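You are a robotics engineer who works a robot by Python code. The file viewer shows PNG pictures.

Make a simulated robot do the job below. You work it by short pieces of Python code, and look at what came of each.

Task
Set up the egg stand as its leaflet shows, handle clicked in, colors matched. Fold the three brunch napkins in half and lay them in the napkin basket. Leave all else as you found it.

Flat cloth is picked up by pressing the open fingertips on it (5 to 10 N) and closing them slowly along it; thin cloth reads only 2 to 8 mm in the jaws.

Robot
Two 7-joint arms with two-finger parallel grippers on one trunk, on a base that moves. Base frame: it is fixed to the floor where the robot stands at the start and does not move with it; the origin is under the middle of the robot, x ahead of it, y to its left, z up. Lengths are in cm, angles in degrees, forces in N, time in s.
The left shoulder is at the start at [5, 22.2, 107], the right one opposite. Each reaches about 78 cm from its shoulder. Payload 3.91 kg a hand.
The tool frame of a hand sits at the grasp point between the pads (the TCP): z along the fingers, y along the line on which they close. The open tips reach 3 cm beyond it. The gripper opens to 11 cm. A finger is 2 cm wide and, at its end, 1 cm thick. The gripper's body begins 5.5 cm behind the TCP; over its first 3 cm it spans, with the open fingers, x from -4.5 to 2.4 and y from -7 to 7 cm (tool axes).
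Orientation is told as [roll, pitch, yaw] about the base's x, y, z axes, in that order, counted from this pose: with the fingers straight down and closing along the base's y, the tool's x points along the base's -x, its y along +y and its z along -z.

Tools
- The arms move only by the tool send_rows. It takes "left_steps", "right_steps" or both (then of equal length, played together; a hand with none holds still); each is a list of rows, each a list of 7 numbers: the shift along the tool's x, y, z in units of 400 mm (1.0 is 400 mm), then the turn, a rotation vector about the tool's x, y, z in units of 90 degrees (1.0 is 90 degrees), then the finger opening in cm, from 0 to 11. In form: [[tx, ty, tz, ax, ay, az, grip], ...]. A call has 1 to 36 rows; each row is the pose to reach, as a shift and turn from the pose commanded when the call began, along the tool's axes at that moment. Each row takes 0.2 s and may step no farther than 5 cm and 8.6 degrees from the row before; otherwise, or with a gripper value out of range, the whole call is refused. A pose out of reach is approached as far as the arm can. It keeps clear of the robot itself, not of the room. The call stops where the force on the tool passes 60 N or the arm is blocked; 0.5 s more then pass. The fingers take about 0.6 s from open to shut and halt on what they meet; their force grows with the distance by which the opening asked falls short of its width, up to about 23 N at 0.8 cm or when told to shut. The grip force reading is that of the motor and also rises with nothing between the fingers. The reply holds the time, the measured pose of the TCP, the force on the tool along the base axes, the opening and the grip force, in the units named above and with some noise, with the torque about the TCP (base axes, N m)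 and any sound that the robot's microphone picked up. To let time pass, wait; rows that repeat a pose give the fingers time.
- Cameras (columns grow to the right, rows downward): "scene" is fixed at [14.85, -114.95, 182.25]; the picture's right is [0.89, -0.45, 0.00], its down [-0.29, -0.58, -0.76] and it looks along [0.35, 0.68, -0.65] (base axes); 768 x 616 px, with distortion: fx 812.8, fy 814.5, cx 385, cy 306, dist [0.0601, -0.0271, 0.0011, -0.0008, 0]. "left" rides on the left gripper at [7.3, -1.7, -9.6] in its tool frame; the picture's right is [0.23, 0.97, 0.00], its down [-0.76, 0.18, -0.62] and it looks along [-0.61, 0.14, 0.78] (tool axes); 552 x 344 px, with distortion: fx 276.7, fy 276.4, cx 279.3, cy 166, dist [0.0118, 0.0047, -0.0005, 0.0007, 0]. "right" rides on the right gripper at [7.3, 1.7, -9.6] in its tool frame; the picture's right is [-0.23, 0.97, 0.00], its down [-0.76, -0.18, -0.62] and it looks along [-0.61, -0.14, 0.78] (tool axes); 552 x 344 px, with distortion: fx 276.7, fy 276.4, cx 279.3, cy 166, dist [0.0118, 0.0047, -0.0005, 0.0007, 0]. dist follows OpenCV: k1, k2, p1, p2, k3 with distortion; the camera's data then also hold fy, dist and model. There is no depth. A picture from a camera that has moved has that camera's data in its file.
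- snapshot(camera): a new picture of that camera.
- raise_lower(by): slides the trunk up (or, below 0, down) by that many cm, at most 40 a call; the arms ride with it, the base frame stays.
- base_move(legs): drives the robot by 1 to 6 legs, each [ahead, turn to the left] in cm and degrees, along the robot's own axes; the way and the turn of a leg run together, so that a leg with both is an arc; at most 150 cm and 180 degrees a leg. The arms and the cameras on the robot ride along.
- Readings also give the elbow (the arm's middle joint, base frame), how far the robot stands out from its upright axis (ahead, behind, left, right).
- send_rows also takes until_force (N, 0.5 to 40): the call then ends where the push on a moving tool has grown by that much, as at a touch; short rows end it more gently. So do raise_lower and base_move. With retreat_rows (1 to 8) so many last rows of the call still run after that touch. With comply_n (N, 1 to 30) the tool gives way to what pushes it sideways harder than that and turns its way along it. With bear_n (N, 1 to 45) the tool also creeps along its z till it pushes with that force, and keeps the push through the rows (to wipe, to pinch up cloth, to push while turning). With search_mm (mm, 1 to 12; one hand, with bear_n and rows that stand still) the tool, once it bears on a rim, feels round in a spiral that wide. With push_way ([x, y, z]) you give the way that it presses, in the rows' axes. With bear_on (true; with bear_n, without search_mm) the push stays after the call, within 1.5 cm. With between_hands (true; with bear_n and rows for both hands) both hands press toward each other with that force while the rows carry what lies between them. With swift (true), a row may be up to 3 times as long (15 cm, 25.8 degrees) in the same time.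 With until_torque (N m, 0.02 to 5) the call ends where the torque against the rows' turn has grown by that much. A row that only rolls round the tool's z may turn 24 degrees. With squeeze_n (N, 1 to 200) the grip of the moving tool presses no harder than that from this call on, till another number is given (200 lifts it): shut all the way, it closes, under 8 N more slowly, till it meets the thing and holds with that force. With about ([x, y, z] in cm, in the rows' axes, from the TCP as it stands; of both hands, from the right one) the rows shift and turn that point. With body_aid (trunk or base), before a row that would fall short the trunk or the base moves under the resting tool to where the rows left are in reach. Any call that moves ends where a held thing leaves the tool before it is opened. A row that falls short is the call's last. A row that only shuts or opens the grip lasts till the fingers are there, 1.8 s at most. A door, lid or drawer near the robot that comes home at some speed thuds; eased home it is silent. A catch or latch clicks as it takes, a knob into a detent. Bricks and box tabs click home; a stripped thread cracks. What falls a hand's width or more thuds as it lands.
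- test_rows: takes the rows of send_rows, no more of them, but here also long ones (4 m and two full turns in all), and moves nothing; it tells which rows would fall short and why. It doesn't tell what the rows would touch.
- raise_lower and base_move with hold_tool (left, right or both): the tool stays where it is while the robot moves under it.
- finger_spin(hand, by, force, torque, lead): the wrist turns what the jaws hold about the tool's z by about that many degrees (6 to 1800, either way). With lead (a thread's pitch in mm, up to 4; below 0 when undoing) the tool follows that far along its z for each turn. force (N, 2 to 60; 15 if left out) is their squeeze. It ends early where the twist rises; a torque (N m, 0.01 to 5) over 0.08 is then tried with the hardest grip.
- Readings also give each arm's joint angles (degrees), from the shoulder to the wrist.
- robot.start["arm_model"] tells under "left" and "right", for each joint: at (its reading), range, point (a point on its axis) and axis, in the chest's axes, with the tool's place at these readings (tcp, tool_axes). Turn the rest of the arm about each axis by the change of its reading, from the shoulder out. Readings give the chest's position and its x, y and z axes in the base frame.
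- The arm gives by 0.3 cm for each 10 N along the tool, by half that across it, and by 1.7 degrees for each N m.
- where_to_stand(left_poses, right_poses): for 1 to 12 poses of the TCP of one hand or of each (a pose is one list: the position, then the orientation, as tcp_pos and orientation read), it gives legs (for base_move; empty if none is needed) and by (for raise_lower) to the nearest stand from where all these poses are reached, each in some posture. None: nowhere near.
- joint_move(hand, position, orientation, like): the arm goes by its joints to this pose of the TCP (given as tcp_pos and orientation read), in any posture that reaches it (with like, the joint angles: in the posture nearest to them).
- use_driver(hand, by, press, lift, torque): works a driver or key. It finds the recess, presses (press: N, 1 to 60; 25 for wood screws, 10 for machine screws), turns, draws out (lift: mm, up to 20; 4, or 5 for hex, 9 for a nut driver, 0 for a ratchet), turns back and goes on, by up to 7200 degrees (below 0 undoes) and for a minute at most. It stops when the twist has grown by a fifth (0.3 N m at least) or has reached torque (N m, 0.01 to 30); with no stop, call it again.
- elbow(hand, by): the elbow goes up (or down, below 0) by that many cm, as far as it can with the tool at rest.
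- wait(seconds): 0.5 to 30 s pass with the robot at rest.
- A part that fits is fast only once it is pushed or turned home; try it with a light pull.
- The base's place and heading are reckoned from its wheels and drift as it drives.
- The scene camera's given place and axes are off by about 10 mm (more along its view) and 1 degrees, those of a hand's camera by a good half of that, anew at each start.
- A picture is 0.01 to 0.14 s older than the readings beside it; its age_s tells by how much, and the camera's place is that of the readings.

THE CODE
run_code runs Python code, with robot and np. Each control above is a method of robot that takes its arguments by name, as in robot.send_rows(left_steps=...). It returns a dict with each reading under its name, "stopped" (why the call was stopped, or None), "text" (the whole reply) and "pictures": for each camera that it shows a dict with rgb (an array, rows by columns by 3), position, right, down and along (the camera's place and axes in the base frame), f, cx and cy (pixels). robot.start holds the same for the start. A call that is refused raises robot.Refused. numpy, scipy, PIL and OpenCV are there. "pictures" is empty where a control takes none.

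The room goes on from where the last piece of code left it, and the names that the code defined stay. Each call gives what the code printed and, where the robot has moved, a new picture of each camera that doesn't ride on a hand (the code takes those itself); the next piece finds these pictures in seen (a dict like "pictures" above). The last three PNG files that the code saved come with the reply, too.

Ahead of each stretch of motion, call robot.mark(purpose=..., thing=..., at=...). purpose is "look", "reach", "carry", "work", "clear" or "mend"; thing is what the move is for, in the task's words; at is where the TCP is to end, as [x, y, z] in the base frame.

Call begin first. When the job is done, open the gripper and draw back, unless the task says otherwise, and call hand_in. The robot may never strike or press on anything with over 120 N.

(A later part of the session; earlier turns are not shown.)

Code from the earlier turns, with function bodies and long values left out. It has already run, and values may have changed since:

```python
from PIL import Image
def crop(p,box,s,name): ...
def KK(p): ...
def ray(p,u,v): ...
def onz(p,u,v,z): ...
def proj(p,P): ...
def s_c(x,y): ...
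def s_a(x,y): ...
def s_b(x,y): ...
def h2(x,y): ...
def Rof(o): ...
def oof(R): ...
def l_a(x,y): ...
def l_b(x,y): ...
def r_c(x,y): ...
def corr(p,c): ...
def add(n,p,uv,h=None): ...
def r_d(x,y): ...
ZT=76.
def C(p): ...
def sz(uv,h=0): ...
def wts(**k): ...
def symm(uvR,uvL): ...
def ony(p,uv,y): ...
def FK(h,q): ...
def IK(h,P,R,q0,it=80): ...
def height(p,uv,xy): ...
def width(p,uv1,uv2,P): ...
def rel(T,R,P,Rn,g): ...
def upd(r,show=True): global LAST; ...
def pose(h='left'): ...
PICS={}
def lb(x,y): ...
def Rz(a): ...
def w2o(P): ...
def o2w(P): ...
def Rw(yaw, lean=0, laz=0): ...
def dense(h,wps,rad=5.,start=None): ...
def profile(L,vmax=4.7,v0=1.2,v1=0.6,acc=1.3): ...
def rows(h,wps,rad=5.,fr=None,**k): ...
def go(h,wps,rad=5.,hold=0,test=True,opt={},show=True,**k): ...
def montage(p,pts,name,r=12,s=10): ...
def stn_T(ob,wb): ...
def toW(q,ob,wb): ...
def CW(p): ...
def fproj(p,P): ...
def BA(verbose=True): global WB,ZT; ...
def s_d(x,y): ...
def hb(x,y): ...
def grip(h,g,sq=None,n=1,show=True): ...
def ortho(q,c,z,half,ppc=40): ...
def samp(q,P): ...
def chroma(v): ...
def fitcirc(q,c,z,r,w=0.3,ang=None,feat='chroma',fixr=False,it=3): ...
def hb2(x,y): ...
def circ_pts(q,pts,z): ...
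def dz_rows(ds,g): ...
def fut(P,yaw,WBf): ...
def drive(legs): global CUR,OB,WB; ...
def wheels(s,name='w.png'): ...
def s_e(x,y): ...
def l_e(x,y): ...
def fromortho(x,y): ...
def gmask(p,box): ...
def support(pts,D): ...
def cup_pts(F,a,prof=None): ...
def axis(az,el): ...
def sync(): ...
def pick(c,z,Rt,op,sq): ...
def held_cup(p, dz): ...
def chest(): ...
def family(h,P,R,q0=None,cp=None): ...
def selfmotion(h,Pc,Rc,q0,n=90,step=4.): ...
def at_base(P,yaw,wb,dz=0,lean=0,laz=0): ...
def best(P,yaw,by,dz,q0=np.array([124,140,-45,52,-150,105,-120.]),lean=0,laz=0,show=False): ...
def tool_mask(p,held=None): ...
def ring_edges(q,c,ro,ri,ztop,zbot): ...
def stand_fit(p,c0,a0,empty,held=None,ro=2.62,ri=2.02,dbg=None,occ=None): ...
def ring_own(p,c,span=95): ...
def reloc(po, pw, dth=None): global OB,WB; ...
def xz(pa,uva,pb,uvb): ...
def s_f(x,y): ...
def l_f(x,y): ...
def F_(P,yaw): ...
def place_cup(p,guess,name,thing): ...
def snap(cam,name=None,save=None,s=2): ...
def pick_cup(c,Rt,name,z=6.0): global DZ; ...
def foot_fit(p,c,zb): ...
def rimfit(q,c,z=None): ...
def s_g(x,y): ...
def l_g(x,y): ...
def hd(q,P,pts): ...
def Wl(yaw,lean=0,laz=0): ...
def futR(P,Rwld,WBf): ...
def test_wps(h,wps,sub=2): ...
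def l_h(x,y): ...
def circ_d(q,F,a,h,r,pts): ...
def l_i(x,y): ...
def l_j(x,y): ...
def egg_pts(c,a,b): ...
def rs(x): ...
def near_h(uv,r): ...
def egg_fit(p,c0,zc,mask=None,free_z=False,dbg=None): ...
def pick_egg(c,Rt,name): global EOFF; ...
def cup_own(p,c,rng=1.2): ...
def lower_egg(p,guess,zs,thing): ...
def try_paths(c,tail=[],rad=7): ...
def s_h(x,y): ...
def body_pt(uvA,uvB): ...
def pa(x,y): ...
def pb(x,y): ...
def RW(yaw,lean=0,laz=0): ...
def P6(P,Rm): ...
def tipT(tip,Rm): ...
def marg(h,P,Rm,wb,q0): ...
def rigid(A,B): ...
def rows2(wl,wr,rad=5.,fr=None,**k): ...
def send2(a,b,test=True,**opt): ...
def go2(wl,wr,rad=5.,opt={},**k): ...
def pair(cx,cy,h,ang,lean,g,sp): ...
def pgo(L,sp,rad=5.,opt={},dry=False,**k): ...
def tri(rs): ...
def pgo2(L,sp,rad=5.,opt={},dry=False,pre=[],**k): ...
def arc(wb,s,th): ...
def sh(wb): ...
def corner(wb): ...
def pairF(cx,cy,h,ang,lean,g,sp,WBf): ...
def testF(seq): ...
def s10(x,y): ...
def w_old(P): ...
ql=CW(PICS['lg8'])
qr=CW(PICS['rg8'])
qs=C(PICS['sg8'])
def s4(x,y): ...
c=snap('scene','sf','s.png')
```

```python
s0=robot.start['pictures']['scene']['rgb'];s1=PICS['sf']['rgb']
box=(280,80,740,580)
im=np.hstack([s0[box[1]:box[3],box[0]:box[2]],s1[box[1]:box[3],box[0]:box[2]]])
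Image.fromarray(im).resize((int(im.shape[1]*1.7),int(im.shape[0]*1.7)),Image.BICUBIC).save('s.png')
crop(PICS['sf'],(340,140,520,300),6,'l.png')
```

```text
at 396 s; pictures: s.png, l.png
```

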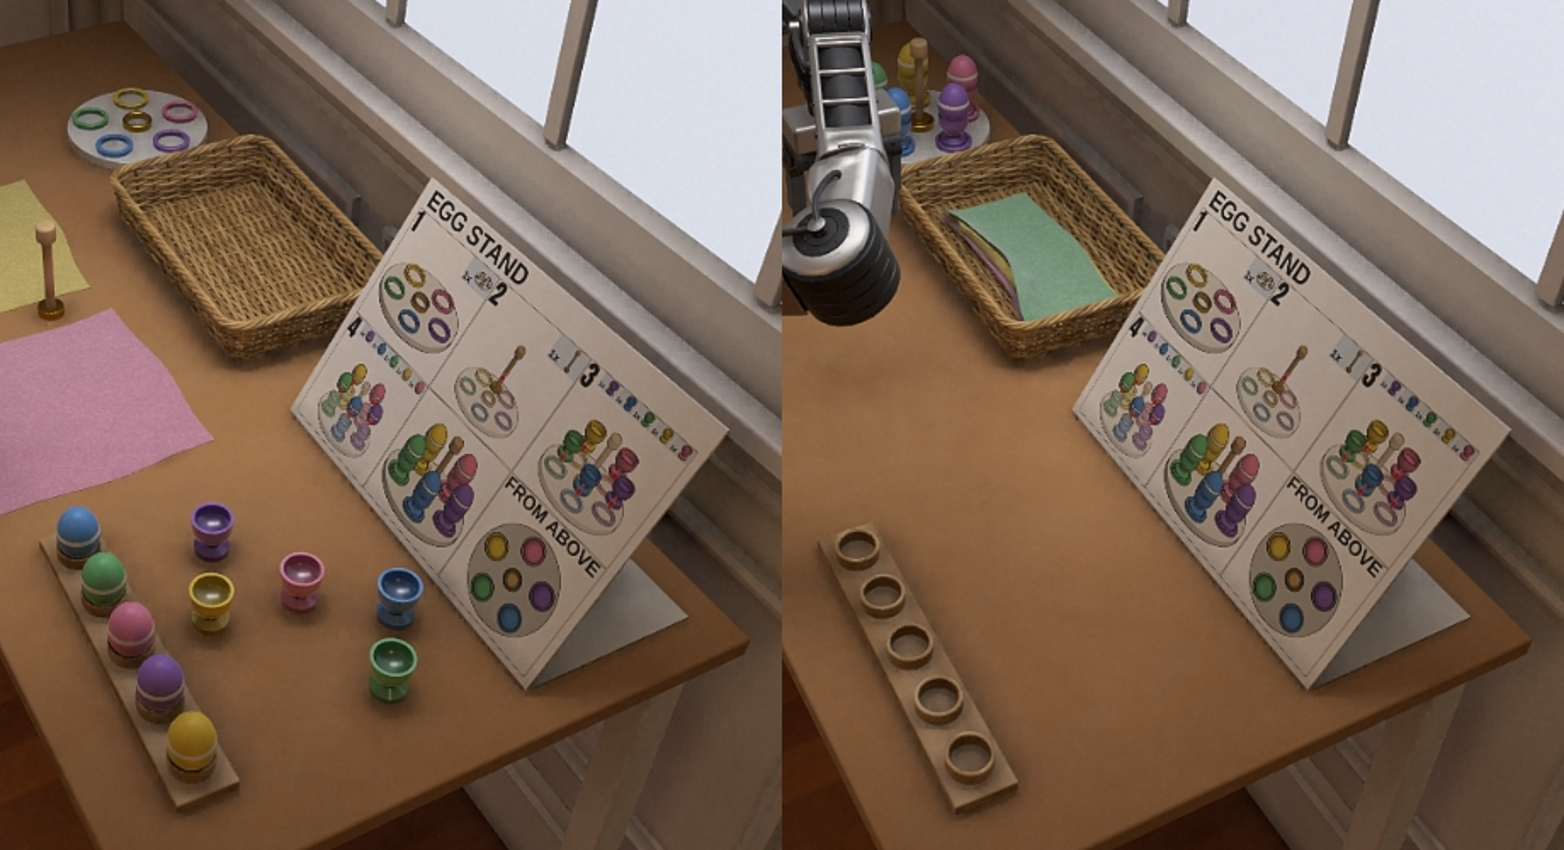

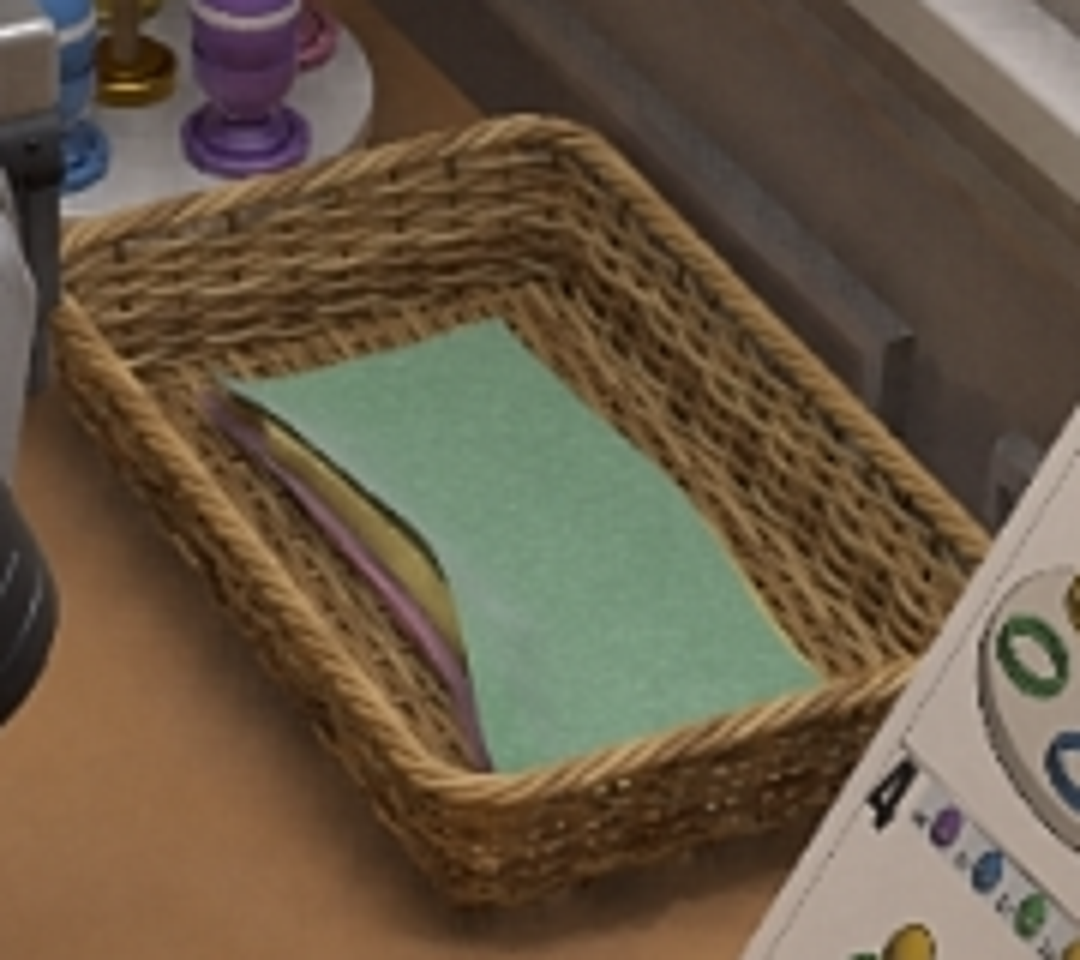

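Request:
hand_in()

```text
Handed in.
```

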